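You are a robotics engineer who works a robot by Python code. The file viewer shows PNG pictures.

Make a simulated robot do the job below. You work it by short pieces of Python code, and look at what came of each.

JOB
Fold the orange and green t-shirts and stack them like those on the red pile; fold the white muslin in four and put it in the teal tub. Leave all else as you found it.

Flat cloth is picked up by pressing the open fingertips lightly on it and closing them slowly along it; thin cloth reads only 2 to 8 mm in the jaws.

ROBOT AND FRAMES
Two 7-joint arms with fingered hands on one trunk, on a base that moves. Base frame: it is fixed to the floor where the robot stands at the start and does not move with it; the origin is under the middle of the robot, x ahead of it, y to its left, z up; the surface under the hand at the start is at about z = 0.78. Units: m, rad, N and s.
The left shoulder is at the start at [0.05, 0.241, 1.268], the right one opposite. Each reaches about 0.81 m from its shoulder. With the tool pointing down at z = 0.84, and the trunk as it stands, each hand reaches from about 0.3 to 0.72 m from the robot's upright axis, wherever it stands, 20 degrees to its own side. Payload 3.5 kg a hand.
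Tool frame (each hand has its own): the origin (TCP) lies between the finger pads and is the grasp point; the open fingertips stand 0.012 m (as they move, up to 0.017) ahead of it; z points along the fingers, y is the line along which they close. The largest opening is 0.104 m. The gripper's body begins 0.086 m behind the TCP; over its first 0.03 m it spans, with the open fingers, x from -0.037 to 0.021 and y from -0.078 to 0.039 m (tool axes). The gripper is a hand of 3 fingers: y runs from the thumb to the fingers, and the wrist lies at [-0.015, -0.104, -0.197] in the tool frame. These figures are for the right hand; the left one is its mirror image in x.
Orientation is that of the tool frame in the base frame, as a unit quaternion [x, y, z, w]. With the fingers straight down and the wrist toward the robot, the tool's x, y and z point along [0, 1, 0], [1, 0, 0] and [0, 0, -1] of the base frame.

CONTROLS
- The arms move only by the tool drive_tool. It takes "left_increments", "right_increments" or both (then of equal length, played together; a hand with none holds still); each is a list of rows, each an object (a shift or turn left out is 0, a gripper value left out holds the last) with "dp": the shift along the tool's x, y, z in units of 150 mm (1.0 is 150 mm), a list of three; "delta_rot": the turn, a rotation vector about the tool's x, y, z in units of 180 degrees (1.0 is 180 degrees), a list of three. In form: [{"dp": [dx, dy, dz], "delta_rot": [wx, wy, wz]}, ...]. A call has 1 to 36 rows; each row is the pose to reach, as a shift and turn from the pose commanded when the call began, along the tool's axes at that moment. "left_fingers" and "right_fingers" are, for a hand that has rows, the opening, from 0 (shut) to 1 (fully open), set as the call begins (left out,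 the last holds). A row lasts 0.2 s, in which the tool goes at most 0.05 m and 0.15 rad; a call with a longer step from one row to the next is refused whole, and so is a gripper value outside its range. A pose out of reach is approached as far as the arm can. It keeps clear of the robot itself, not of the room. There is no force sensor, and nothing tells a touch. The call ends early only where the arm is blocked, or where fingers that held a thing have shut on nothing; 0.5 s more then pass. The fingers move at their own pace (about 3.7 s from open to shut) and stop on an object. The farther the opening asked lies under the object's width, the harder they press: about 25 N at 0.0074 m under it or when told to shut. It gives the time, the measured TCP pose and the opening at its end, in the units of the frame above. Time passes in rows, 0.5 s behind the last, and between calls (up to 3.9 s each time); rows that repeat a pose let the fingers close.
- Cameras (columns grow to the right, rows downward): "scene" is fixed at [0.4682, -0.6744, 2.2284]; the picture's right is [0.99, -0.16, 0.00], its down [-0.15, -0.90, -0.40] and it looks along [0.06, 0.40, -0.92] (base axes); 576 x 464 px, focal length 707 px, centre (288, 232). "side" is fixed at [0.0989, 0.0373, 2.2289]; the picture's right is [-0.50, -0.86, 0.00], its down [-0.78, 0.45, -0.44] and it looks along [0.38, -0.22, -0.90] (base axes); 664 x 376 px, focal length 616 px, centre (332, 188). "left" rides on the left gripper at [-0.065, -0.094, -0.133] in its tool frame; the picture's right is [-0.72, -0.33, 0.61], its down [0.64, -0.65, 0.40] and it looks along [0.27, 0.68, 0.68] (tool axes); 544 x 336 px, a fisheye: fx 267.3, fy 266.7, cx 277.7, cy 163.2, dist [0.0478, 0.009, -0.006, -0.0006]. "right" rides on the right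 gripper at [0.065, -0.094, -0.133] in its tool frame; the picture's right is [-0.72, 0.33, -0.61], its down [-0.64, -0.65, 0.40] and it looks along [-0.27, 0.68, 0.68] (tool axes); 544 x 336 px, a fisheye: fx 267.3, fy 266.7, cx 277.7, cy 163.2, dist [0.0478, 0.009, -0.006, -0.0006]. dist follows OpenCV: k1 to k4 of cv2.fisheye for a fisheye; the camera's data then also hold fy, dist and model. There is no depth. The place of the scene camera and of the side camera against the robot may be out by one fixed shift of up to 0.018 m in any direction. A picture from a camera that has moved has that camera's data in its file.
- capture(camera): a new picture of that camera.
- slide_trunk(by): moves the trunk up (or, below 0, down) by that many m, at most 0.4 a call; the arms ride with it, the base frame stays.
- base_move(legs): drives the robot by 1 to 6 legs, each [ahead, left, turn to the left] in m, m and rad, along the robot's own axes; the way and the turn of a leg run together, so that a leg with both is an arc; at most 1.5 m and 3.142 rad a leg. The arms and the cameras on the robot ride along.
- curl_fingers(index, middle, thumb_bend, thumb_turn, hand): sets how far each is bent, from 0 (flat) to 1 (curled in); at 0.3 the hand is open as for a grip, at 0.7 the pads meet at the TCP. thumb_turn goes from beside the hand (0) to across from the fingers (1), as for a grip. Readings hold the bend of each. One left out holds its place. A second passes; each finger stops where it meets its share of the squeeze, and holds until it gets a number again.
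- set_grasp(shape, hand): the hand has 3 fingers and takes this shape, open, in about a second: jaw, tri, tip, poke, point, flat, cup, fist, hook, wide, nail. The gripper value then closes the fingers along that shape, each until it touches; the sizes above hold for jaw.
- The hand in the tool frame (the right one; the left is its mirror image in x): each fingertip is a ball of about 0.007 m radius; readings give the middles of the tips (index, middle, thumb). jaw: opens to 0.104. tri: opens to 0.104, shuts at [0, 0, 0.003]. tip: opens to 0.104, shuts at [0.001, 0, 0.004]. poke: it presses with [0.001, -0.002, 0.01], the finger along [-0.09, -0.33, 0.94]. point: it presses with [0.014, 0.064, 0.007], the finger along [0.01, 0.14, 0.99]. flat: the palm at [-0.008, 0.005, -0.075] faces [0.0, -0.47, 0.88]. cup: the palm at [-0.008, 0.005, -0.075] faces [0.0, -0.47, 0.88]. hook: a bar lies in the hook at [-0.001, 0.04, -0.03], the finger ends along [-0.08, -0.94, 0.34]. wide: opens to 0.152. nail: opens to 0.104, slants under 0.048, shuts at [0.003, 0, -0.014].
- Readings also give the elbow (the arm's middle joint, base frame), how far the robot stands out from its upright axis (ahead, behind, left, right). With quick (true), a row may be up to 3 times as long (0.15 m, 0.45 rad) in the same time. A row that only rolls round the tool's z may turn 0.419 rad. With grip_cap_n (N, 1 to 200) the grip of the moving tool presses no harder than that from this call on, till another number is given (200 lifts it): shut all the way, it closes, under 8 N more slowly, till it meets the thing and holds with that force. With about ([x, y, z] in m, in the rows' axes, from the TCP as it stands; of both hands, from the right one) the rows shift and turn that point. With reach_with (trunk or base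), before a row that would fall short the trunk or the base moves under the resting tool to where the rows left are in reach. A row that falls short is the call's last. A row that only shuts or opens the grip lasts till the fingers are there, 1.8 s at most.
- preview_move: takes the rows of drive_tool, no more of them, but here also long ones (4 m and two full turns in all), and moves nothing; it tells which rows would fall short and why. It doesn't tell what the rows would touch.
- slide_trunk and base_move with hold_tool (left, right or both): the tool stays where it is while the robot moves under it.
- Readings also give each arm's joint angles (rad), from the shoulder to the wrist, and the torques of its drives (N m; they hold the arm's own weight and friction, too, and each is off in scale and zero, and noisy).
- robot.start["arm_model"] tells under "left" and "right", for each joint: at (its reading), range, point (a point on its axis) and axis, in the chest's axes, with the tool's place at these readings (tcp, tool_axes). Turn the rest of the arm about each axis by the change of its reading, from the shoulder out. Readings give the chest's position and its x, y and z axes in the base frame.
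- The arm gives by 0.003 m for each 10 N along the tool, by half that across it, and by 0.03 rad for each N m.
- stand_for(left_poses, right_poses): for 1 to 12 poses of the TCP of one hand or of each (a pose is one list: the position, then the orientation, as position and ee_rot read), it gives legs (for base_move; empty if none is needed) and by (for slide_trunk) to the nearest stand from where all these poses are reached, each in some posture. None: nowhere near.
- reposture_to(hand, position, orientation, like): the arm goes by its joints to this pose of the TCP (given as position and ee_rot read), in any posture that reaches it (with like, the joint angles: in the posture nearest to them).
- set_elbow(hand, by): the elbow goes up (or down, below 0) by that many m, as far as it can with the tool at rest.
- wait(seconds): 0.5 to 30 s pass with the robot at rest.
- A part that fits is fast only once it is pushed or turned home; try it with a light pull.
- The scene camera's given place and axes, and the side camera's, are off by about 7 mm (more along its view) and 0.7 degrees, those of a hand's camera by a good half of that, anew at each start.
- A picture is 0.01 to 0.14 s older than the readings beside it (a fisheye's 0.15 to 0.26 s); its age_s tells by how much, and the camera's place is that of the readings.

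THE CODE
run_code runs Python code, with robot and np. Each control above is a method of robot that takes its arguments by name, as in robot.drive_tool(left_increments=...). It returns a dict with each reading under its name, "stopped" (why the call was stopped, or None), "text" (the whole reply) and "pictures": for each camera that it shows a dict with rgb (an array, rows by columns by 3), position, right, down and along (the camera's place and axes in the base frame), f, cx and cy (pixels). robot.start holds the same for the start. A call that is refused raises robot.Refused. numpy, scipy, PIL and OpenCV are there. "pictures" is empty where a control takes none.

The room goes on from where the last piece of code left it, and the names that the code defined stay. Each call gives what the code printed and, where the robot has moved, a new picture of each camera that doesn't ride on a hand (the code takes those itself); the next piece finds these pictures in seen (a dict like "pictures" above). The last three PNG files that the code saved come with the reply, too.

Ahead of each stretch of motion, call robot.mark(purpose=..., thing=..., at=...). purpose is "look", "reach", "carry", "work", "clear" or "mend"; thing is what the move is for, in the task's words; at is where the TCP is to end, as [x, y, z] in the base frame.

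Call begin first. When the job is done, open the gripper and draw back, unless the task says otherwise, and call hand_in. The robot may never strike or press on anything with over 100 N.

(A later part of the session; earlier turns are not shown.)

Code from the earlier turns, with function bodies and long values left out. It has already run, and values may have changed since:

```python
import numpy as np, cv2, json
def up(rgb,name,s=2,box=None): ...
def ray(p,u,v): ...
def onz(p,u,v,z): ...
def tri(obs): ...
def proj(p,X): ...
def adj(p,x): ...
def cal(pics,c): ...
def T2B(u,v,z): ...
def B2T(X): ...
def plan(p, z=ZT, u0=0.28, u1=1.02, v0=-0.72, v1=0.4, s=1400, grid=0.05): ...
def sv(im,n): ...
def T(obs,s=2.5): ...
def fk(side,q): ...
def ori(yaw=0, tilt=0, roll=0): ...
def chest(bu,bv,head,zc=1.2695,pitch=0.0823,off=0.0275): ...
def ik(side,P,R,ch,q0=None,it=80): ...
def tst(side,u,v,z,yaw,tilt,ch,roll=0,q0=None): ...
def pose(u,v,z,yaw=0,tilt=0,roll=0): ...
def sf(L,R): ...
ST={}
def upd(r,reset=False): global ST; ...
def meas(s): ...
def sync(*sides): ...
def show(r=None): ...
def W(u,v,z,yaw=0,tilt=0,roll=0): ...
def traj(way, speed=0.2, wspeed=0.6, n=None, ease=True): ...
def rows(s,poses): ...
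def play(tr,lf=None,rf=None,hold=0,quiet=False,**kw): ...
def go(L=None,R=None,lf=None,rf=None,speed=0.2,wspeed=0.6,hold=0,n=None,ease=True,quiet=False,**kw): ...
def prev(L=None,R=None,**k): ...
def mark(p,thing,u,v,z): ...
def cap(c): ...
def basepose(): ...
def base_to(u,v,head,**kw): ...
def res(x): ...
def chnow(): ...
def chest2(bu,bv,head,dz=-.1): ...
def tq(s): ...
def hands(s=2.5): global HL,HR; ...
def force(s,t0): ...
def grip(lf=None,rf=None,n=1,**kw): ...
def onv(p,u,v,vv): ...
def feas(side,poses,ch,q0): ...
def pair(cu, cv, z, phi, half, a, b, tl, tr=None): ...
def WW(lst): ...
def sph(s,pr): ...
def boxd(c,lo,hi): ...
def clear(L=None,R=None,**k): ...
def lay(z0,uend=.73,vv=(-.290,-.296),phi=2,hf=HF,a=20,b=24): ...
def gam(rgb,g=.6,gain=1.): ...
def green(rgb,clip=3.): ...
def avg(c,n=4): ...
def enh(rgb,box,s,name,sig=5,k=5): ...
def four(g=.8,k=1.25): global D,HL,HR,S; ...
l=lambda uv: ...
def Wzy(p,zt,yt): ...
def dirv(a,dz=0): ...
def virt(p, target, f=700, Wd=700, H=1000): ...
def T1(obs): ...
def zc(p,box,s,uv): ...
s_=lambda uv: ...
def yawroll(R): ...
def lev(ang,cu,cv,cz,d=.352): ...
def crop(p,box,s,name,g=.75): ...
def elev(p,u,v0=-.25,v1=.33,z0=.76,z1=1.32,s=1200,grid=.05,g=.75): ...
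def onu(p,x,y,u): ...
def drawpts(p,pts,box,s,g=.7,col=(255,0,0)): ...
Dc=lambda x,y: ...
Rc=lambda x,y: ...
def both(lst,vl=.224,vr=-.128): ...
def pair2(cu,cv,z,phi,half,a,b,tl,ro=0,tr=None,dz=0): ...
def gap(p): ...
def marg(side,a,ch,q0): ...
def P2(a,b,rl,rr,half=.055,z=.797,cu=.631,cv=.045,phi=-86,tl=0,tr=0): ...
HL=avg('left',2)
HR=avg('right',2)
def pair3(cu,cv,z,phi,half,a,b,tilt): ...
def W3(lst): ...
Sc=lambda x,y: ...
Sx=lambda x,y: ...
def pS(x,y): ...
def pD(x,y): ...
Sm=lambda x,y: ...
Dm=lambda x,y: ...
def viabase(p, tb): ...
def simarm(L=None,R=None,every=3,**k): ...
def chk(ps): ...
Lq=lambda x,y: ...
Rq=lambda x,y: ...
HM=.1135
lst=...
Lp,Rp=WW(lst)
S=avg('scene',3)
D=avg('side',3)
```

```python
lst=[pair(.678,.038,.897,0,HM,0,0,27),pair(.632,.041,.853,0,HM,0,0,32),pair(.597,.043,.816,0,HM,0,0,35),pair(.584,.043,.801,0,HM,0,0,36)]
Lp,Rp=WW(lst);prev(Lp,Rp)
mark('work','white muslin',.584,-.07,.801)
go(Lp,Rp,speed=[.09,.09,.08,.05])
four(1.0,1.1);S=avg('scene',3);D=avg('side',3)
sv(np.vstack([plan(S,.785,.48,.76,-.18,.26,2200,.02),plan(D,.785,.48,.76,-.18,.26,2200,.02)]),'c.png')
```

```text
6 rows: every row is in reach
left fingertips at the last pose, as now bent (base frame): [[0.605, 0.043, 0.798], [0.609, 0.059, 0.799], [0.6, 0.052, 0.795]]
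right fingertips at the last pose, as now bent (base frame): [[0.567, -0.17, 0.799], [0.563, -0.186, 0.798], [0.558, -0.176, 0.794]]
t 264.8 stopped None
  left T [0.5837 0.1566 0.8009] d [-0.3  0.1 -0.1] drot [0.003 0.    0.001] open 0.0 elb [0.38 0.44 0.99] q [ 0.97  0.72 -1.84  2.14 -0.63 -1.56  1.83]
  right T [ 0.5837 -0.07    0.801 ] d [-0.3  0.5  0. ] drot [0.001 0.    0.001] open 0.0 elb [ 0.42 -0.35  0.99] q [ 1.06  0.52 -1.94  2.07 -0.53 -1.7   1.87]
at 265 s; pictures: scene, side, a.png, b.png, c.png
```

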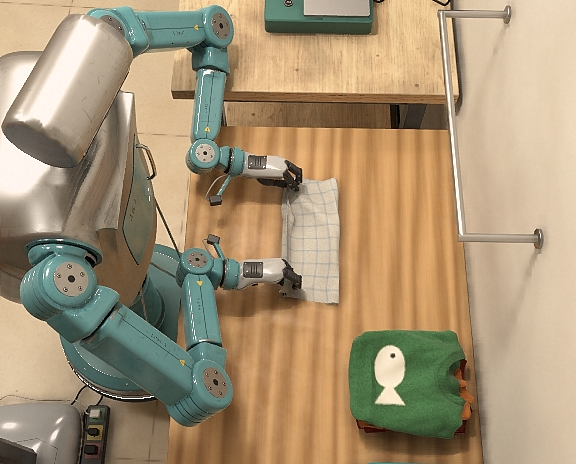

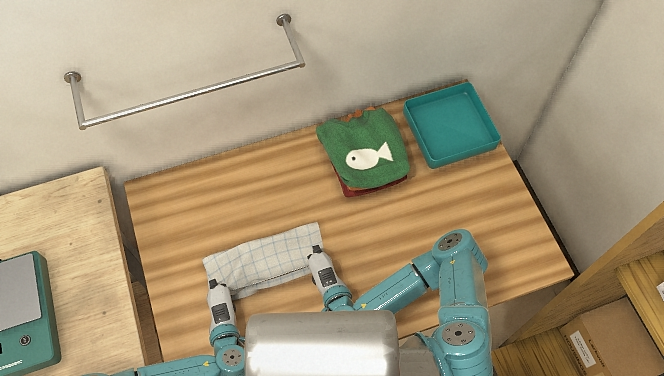

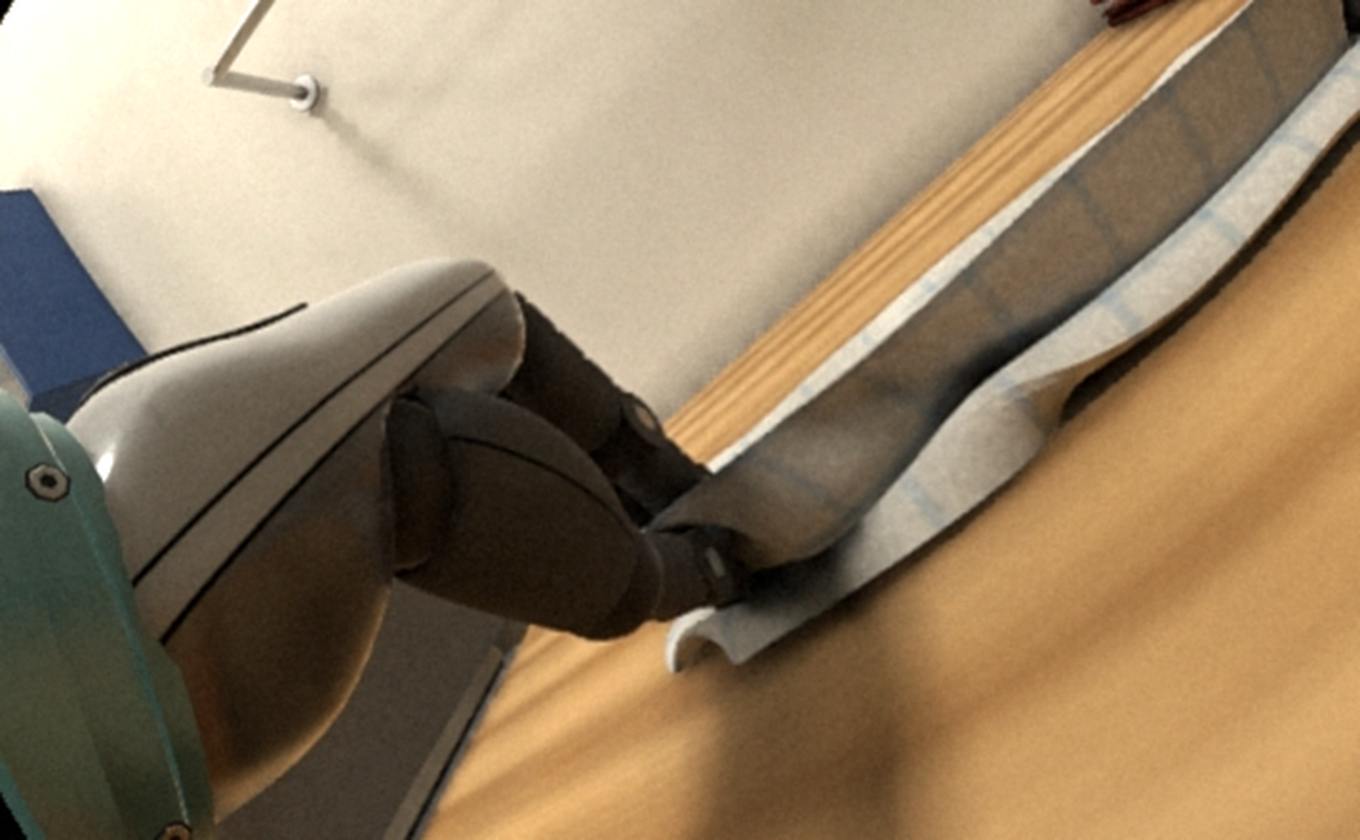

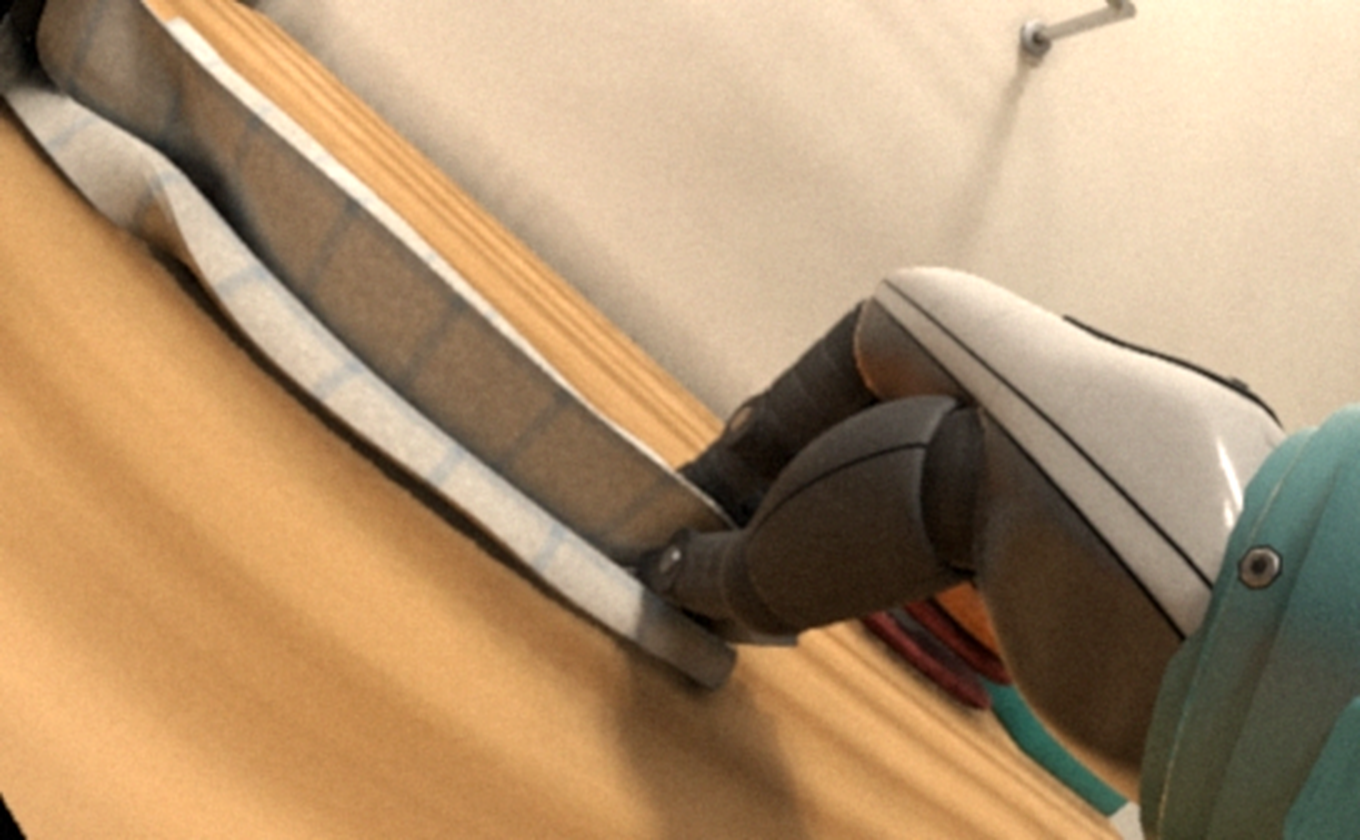

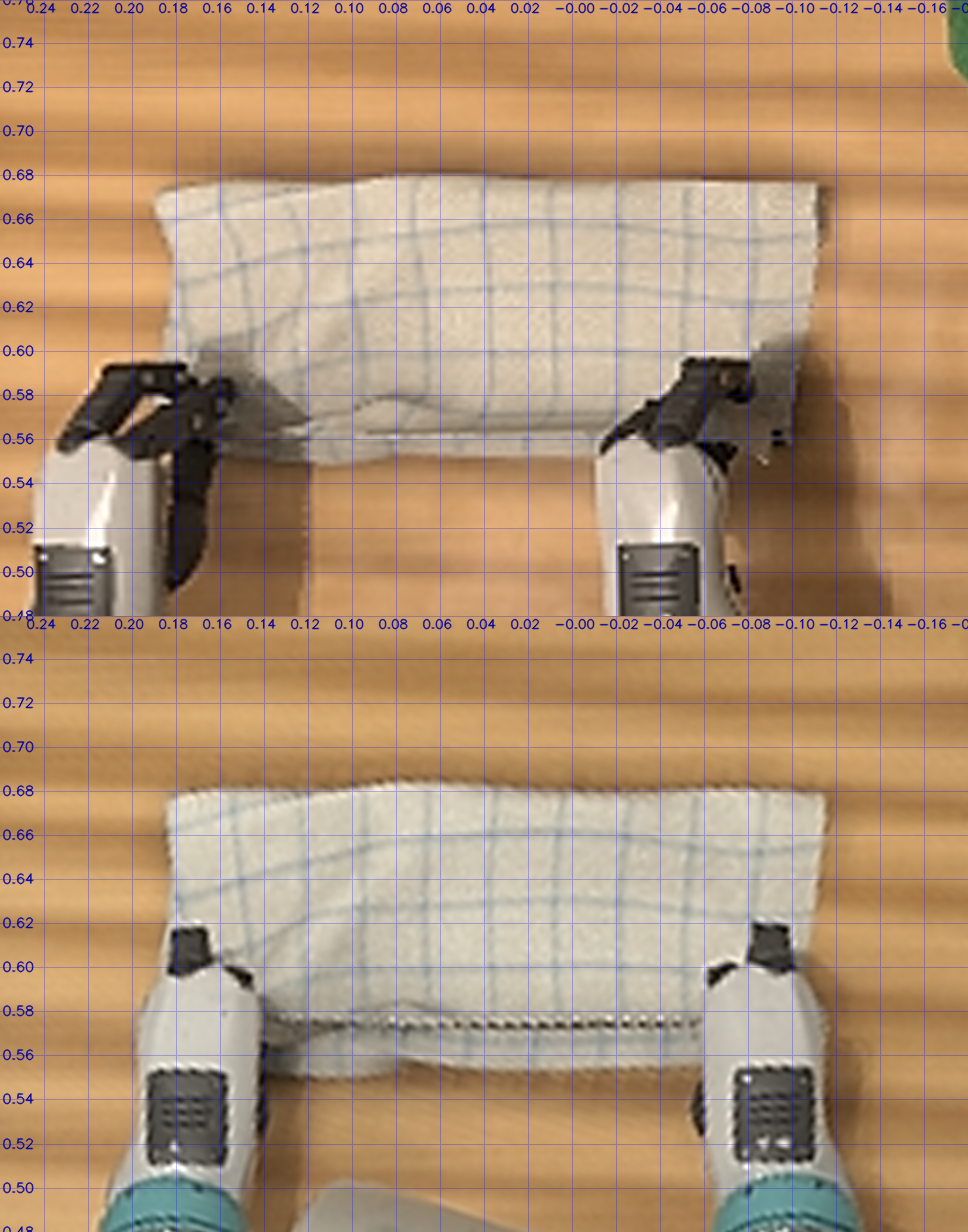

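```python
mark('clear','white muslin',.55,-.07,.83)
Lp,Rp=WW([pair(.583,.043,.806,0,HM,0,0,35),pair(.580,.043,.811,0,HM,0,0,34)])
go(Lp,Rp,lf=.3,rf=.3,n=5,ease=False,quiet=True)
Lp=[W(.555,.157,.822,0,28),W(.548,.16,.855,-8,18),W(.61,.168,.875,-45,6),W(.655,.165,.86,-80,0)]
Rp=[W(.555,-.07,.822,0,28),W(.54,-.06,.855,8,18),W(.545,.02,.875,45,6),W(.556,.11,.865,80,0)]
clear(Lp,Rp);prev(Lp,Rp)
mark('reach','white muslin',.655,.165,.86)
go(Lp,Rp,speed=[.06,.1,.16,.16],wspeed=.65)
four(1.0,1.1);S=avg('scene',3);D=avg('side',3)
sv(np.vstack([plan(S,.785,.48,.76,-.18,.26,2200,.02),plan(D,.785,.48,.76,-.18,.26,2200,.02)]),'c.png')
```

```text
15 {'hands': (0.039, 14)}
15 rows: every row is in reach
left fingertips at the last pose, as now bent (base frame): [[0.668, 0.021, 0.856], [0.685, 0.021, 0.856], [0.674, 0.067, 0.857]]
right fingertips at the last pose, as now bent (base frame): [[0.569, 0.032, 0.861], [0.585, 0.026, 0.861], [0.558, -0.014, 0.862]]
t 270.4 stopped None
  left T [0.6552 0.1657 0.8599] d [ 0.2  0.7 -0.1] drot [ 0.002 -0.    -0.   ] open 0.032 elb [0.45 0.44 1.14] q [ 1.66  0.75 -1.83  1.55  2.01 -0.77 -0.85]
  right T [0.5556 0.1102 0.8645] d [-0.4  0.2 -0.5] drot [-0.004  0.003 -0.004] open 0.032 elb [ 0.51 -0.26  1.15] q [ 1.7   0.21 -1.89  1.71  1.37 -0.61  0.2 ]
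at 270 s; pictures: scene, side, a.png, b.png, c.png
```

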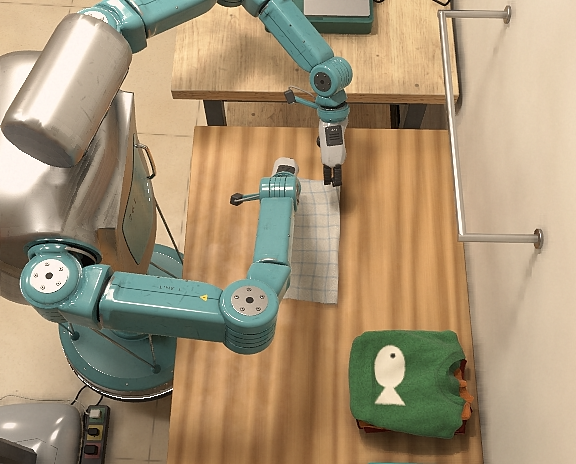

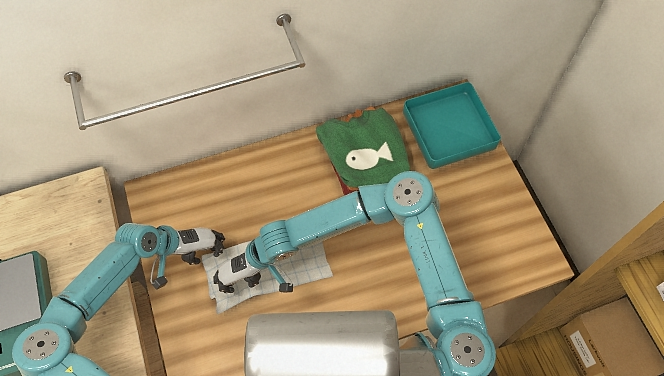

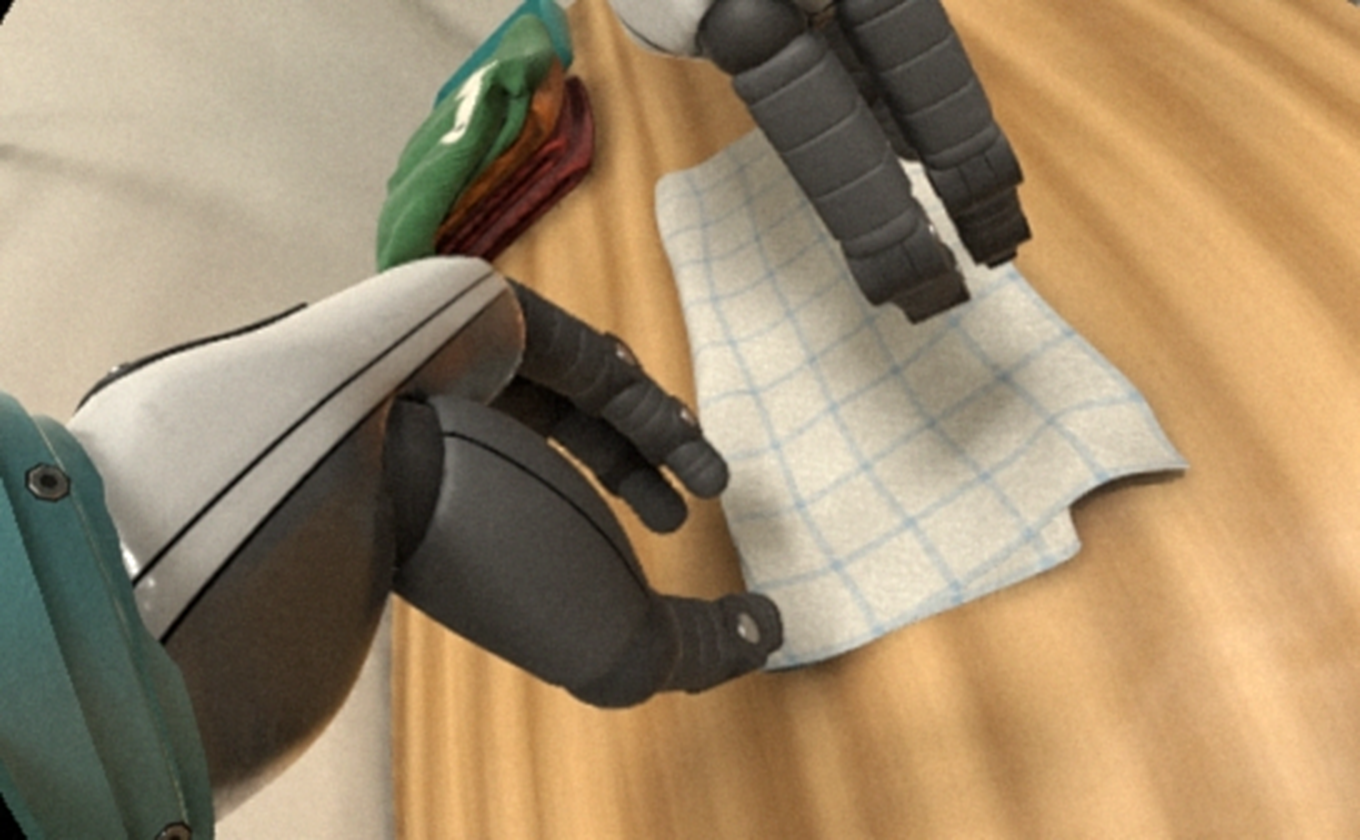

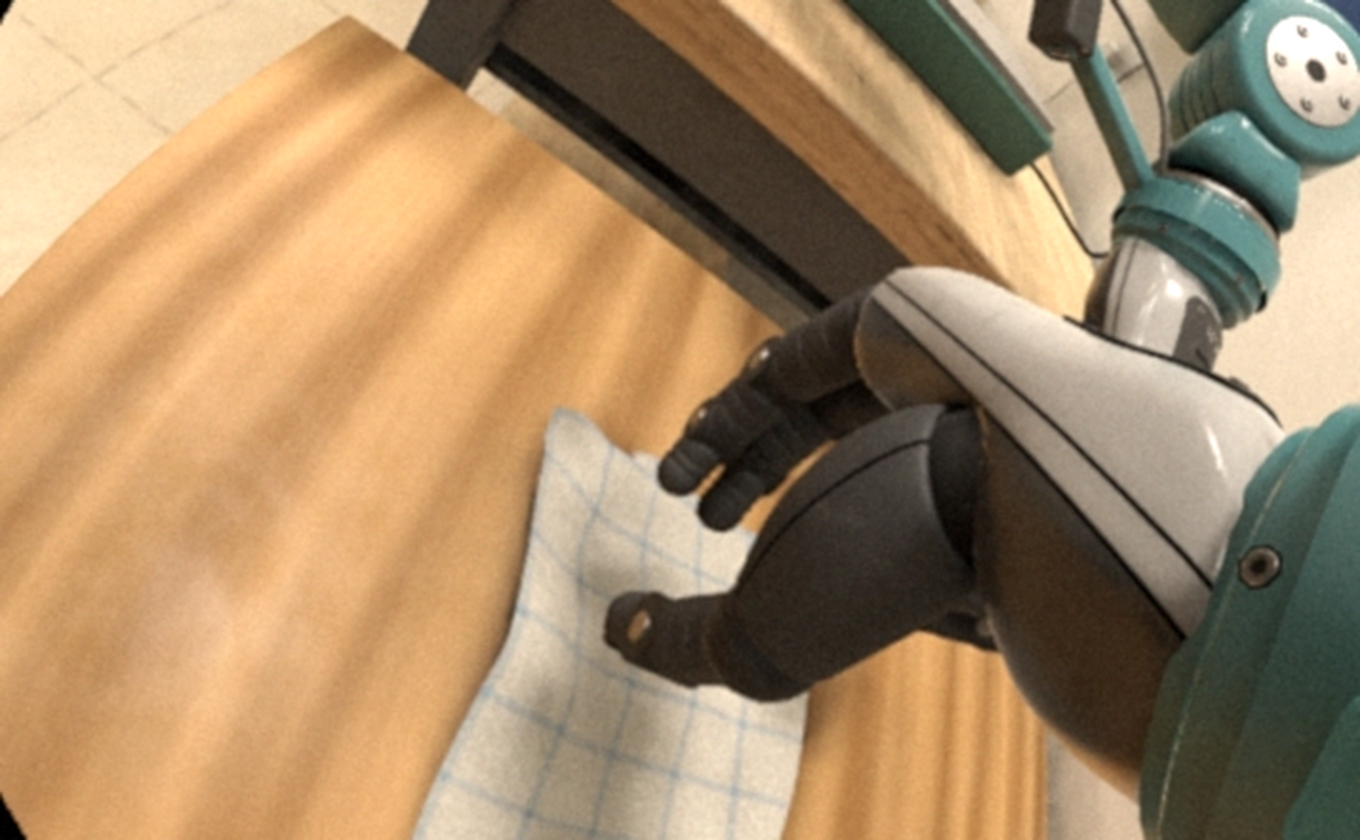

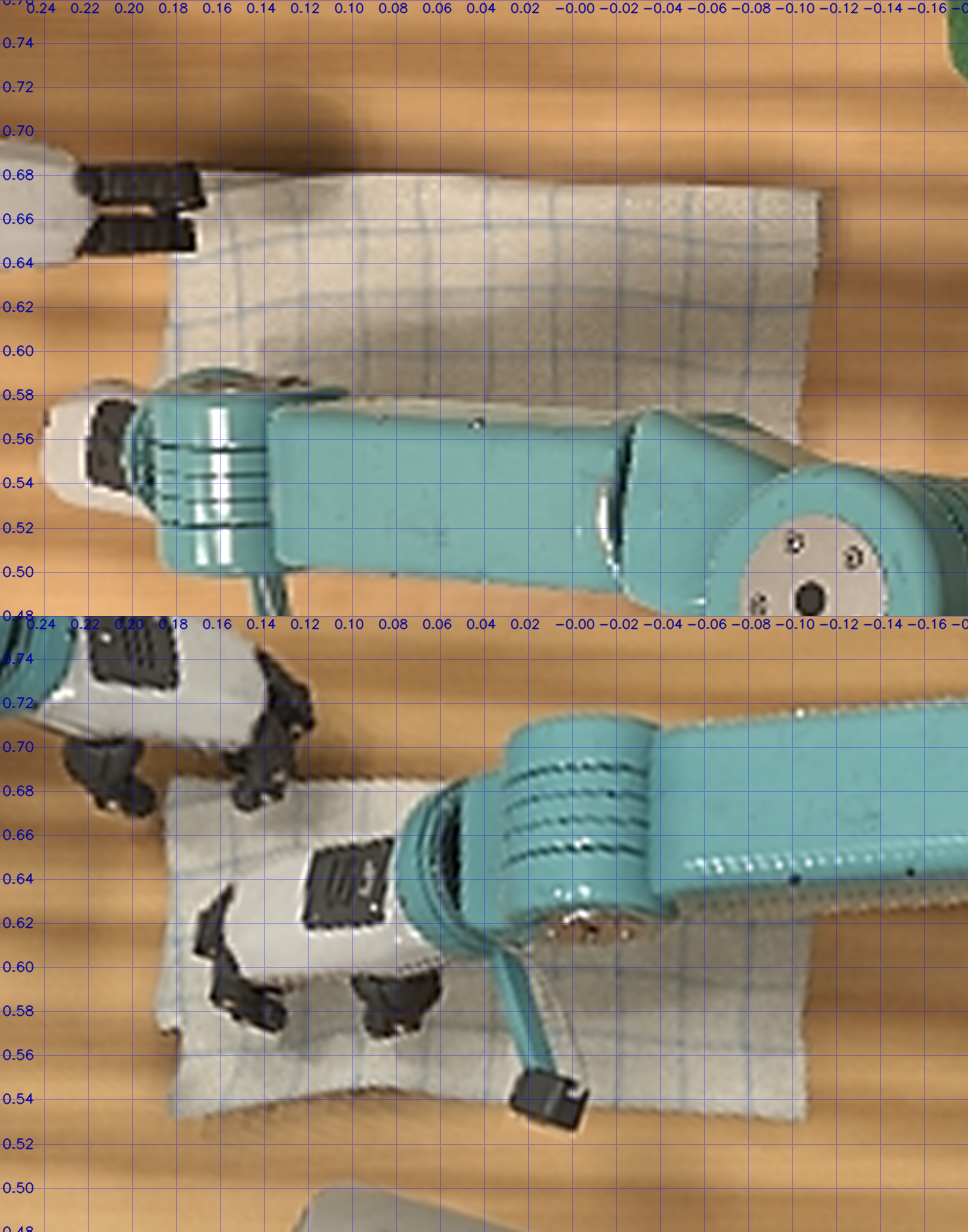

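```python
HL=avg('left',3)
sv(plan(HL,.786,.51,.71,.04,.22,5000,.01),'a.png')
pl=(.665,.157,.7915,-88,0);pr=(.577,.152,.7915,88,0);print(gap((pl,pr)),gap((pl,pr+(6,))),gap((pl,pr+(-6,))))
Lp=[W(.665,.158,.815,-88,0),W(*pl)];Rp=[W(.575,.148,.817,88,0),W(*pr)]
clear(Lp,Rp);prev(Lp,Rp)
```

```text
0.022127297758976025 0.010805500763991296 0.03333459795881373
4 {'hands': (0.022, 3)}
4 rows: every row is in reach
left fingertips at the last pose, as now bent (base frame): [[0.673, 0.013, 0.787], [0.69, 0.01, 0.787], [0.686, 0.058, 0.788]]
right fingertips at the last pose, as now bent (base frame): [[0.594, 0.069, 0.788], [0.61, 0.066, 0.788], [0.589, 0.022, 0.789]]
at 270 s; pictures: scene, side, a.png
```

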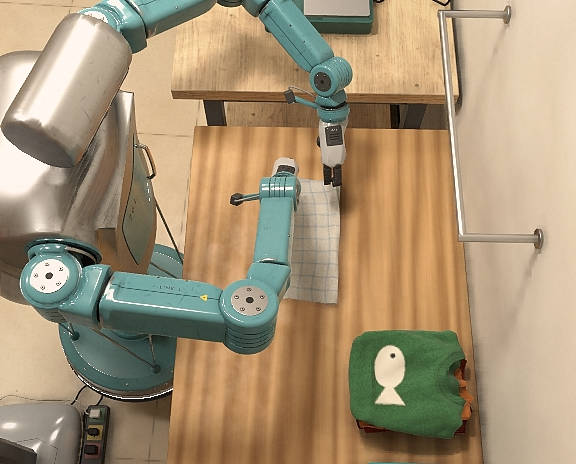

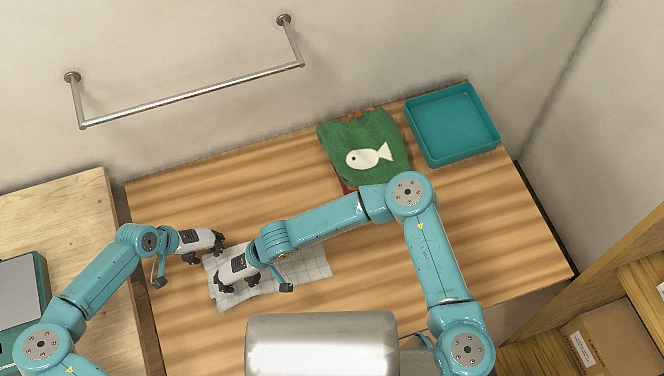

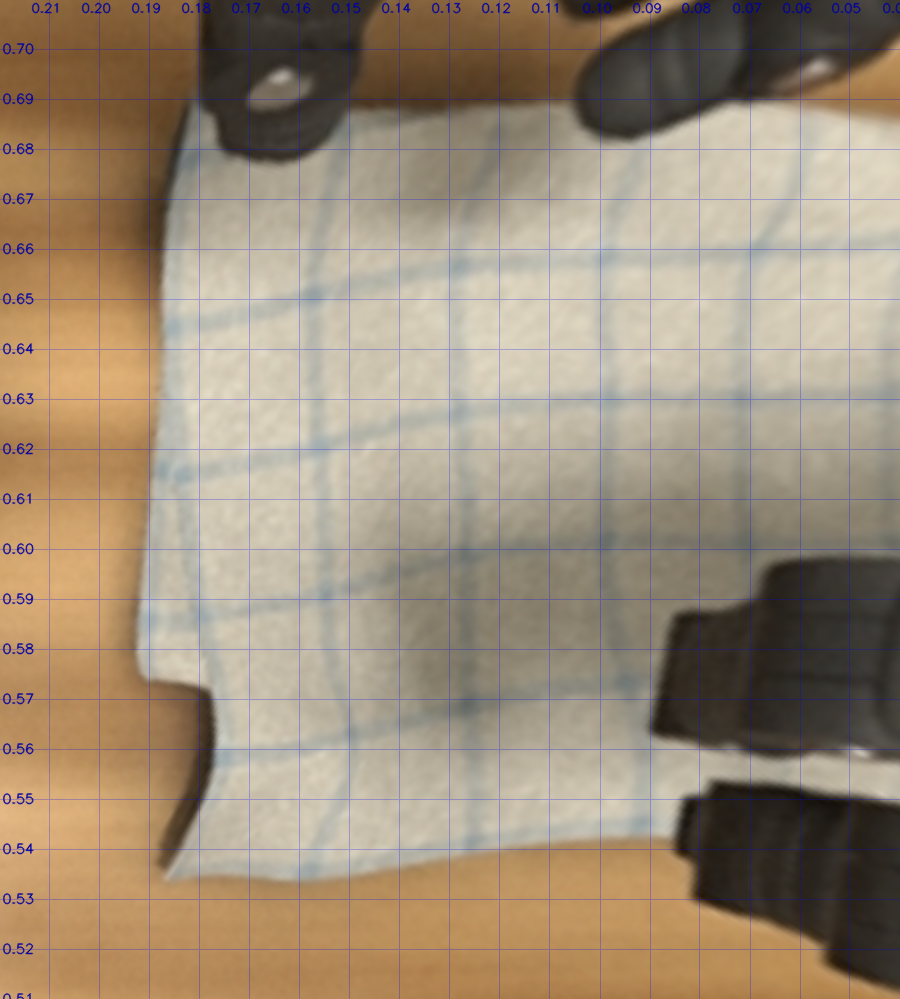

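```python
pl=(.665,.156,.7912,-88,0);pr=(.578,.152,.7912,88,0)
Lp=[W(.665,.157,.813,-88,0),W(*pl)];Rp=[W(.576,.149,.815,88,0),W(*pr)]
mark('reach','white muslin',*pl[:3])
go(Lp,Rp,lf=.32,rf=.32,speed=[.09,.04])
grip(0,0,grip_cap_n=11)
print(ST['left_fingertips'],ST['right_fingertips'])
four(1.0,1.1);S=avg('scene',3);D=avg('side',3)
sv(np.vstack([plan(S,.785,.48,.76,-.18,.26,2200,.02),plan(D,.785,.48,.76,-.18,.26,2200,.02)]),'c.png')
```

```text
t 272.2 stopped None
  left T [0.6646 0.1558 0.7926] d [-0.4 -0.2  1.4] drot [-0.002  0.    -0.002] open 0.0338 elb [0.47 0.41 1.1 ] q [ 1.48  0.61 -1.77  1.29  2.11 -0.82 -1.18]
  right T [0.577  0.1528 0.7938] d [-1.   0.8  2.6] drot [-0.006 -0.001 -0.003] open 0.0338 elb [ 0.5  -0.2   1.09] q [ 1.48  0.02 -1.85  1.3   1.61 -0.6  -0.33]
t 274.9 stopped None
  left T [0.6646 0.1556 0.7931] d [-0.4 -0.4  1.9] drot [ 0.     0.    -0.002] open 0.0 elb [0.47 0.41 1.1 ] q [ 1.48  0.61 -1.78  1.29  2.1  -0.82 -1.17]
  right T [0.5783 0.153  0.7948] d [0.3 1.  3.6] drot [-0.005 -0.008 -0.001] open 0.0 elb [ 0.5  -0.2   1.09] q [ 1.49  0.02 -1.85  1.3   1.6  -0.6  -0.32]
[[-0.0058, 0.0003, 0.0026], [0.0099, 0.0014, 0.0019], [0.0003, -0.0119, 0.0038]] [[0.006, 0.0042, 0.0033], [-0.011, 0.0039, 0.0048], [0.0007, -0.0094, 0.0043]]
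at 275 s; pictures: scene, side, a.png, b.png, c.png
```

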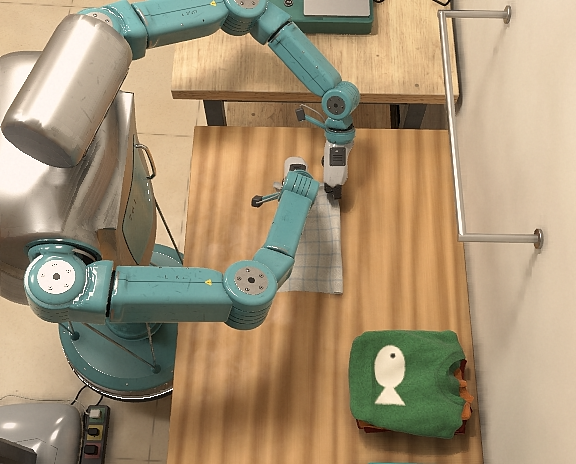

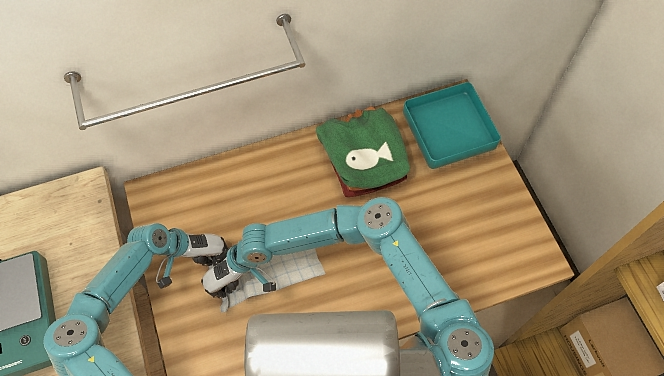

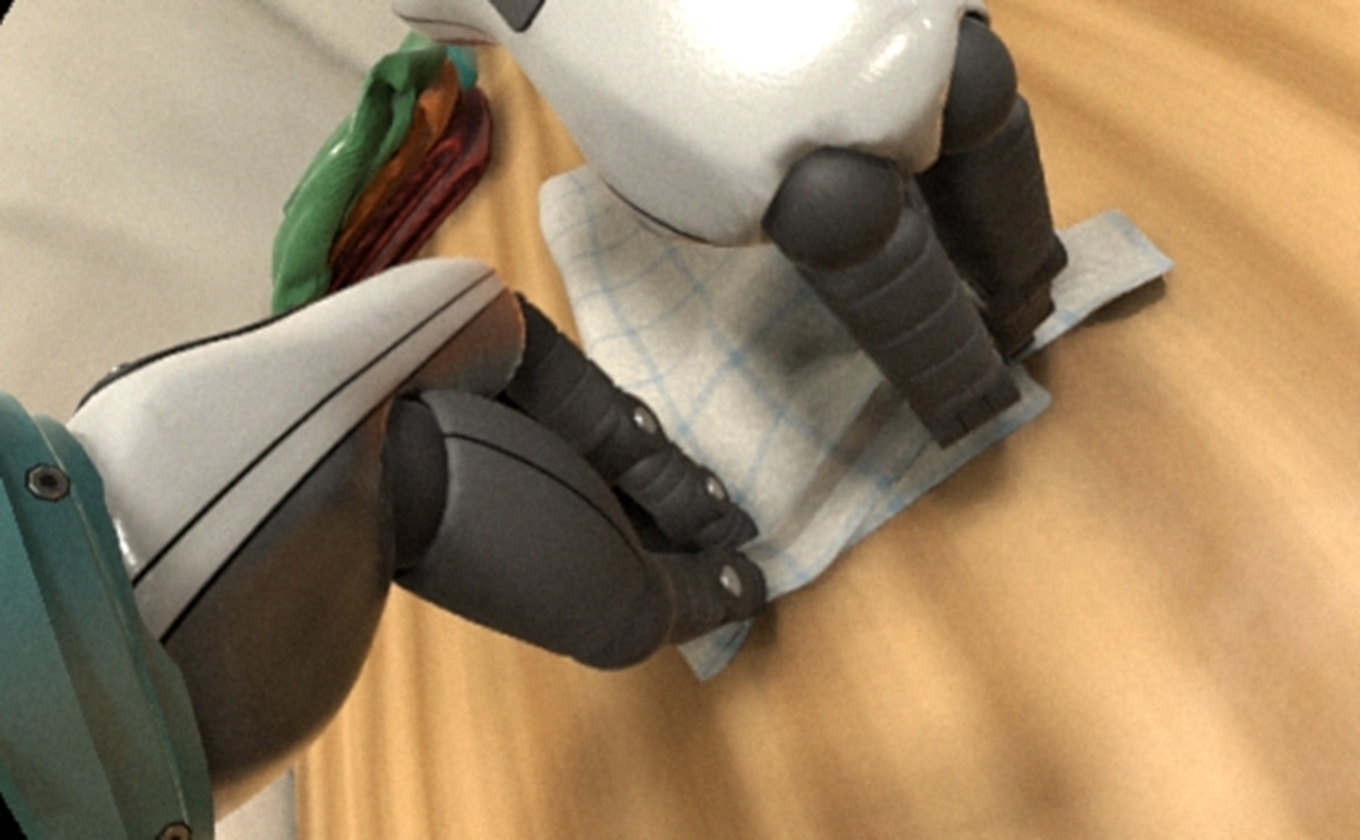

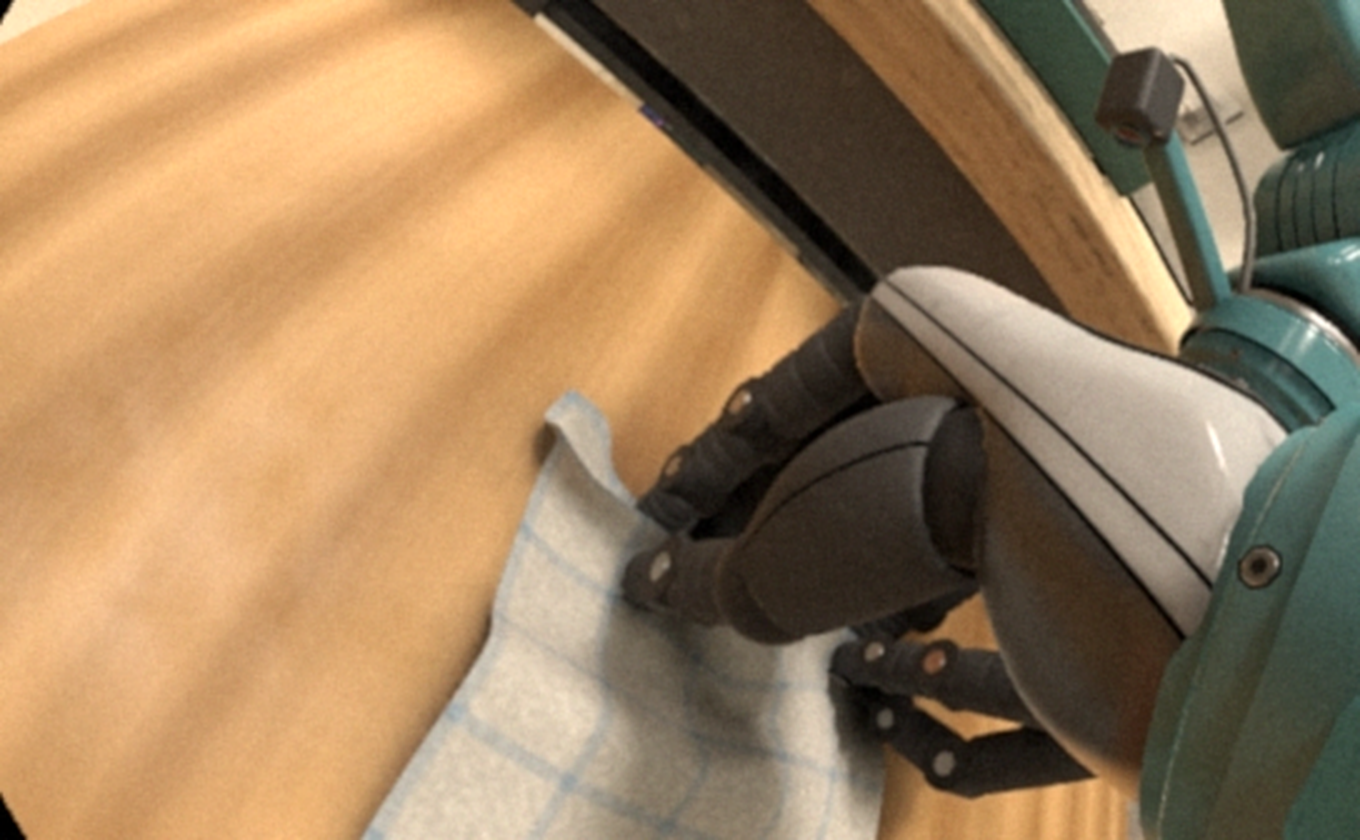

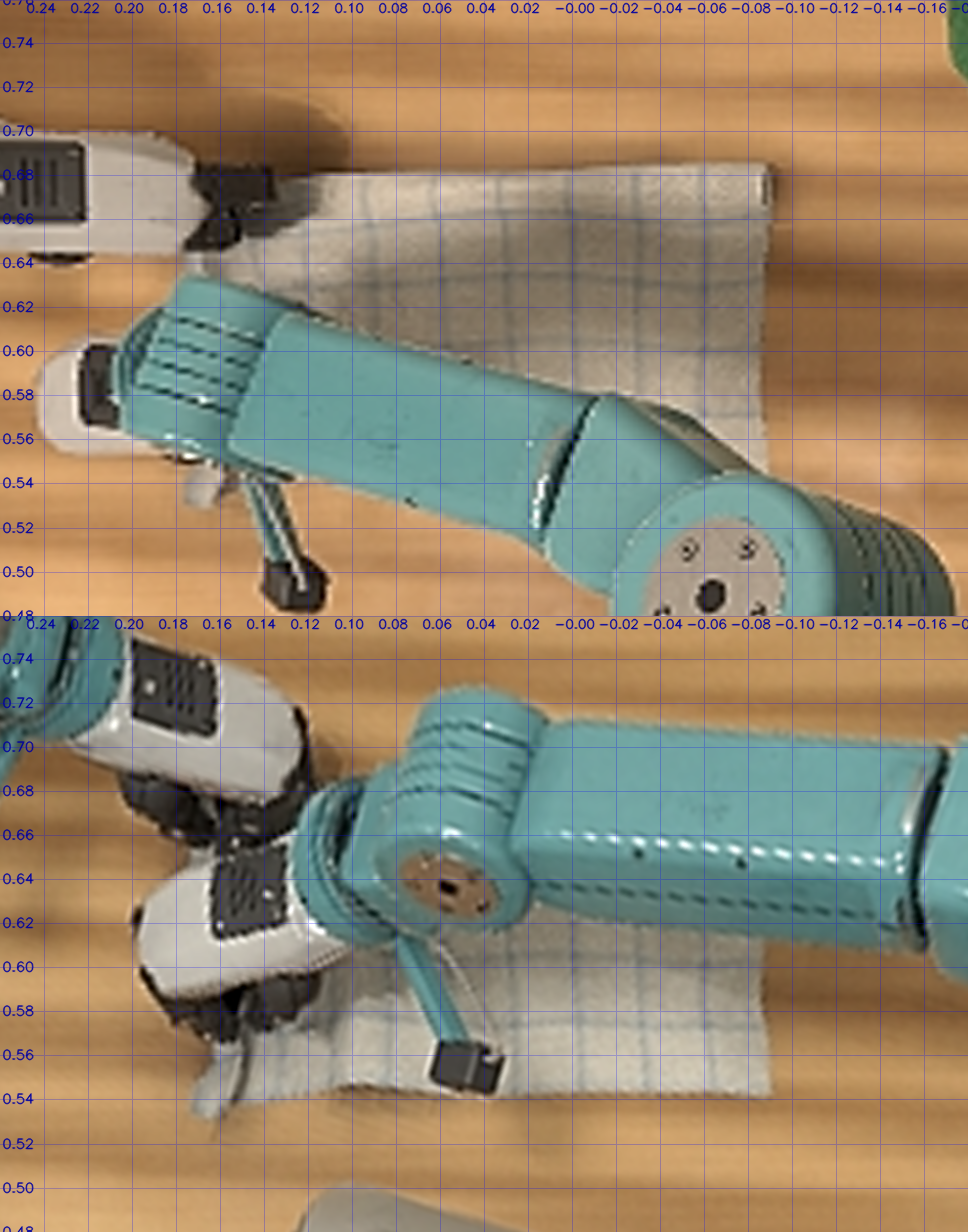

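```python
def Q2(v,z,du=0): return (.665+du,v+.002,z,-88,0),(.578+du,v-.002,z,88,0)
Lp,Rp=WW([Q2(.149,.808),Q2(.11,.852,.001),Q2(.05,.892,.002)]);prev(Lp,Rp)
mark('work','white muslin',.667,.052,.892)
go(Lp,Rp,speed=[.05,.1,.1])
print(ST['left_fingertips'],ST['right_fingertips'])
four(1.0,1.1);S=avg('scene',3);D=avg('side',3)
sv(np.vstack([plan(S,.785,.48,.76,-.18,.26,2200,.02),plan(D,.785,.48,.76,-.18,.26,2200,.02)]),'c.png')
```

```text
5 rows: every row is in reach
left fingertips at the last pose, as now bent (base frame): [[0.66, -0.068, 0.889], [0.676, -0.071, 0.89], [0.667, -0.057, 0.889]]
right fingertips at the last pose, as now bent (base frame): [[0.574, -0.05, 0.888], [0.591, -0.056, 0.887], [0.577, -0.067, 0.888]]
t 277.5 stopped None
  left T [0.6663 0.0521 0.8915] d [-0.7  0.1 -0.5] drot [ 0.002 -0.002 -0.002] open 0.0 elb [0.5  0.36 1.15] q [ 1.69  0.44 -1.78  1.38  2.05 -0.84 -0.81]
  right T [0.58   0.048  0.8921] d [ 0.  -0.   0.1] drot [-0.002 -0.002 -0.001] open 0.0 elb [ 0.5  -0.31  1.16] q [ 1.71  0.4  -1.8   1.72  1.7  -0.71 -0.3 ]
[[-0.0065, 0.0009, 0.0034], [0.01, 0.0, 0.0026], [-0.001, -0.0109, 0.0031]] [[0.006, 0.0042, 0.0033], [-0.0112, 0.0049, 0.005], [0.0007, -0.0094, 0.0043]]
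at 278 s; pictures: scene, side, a.png, b.png, c.png
```

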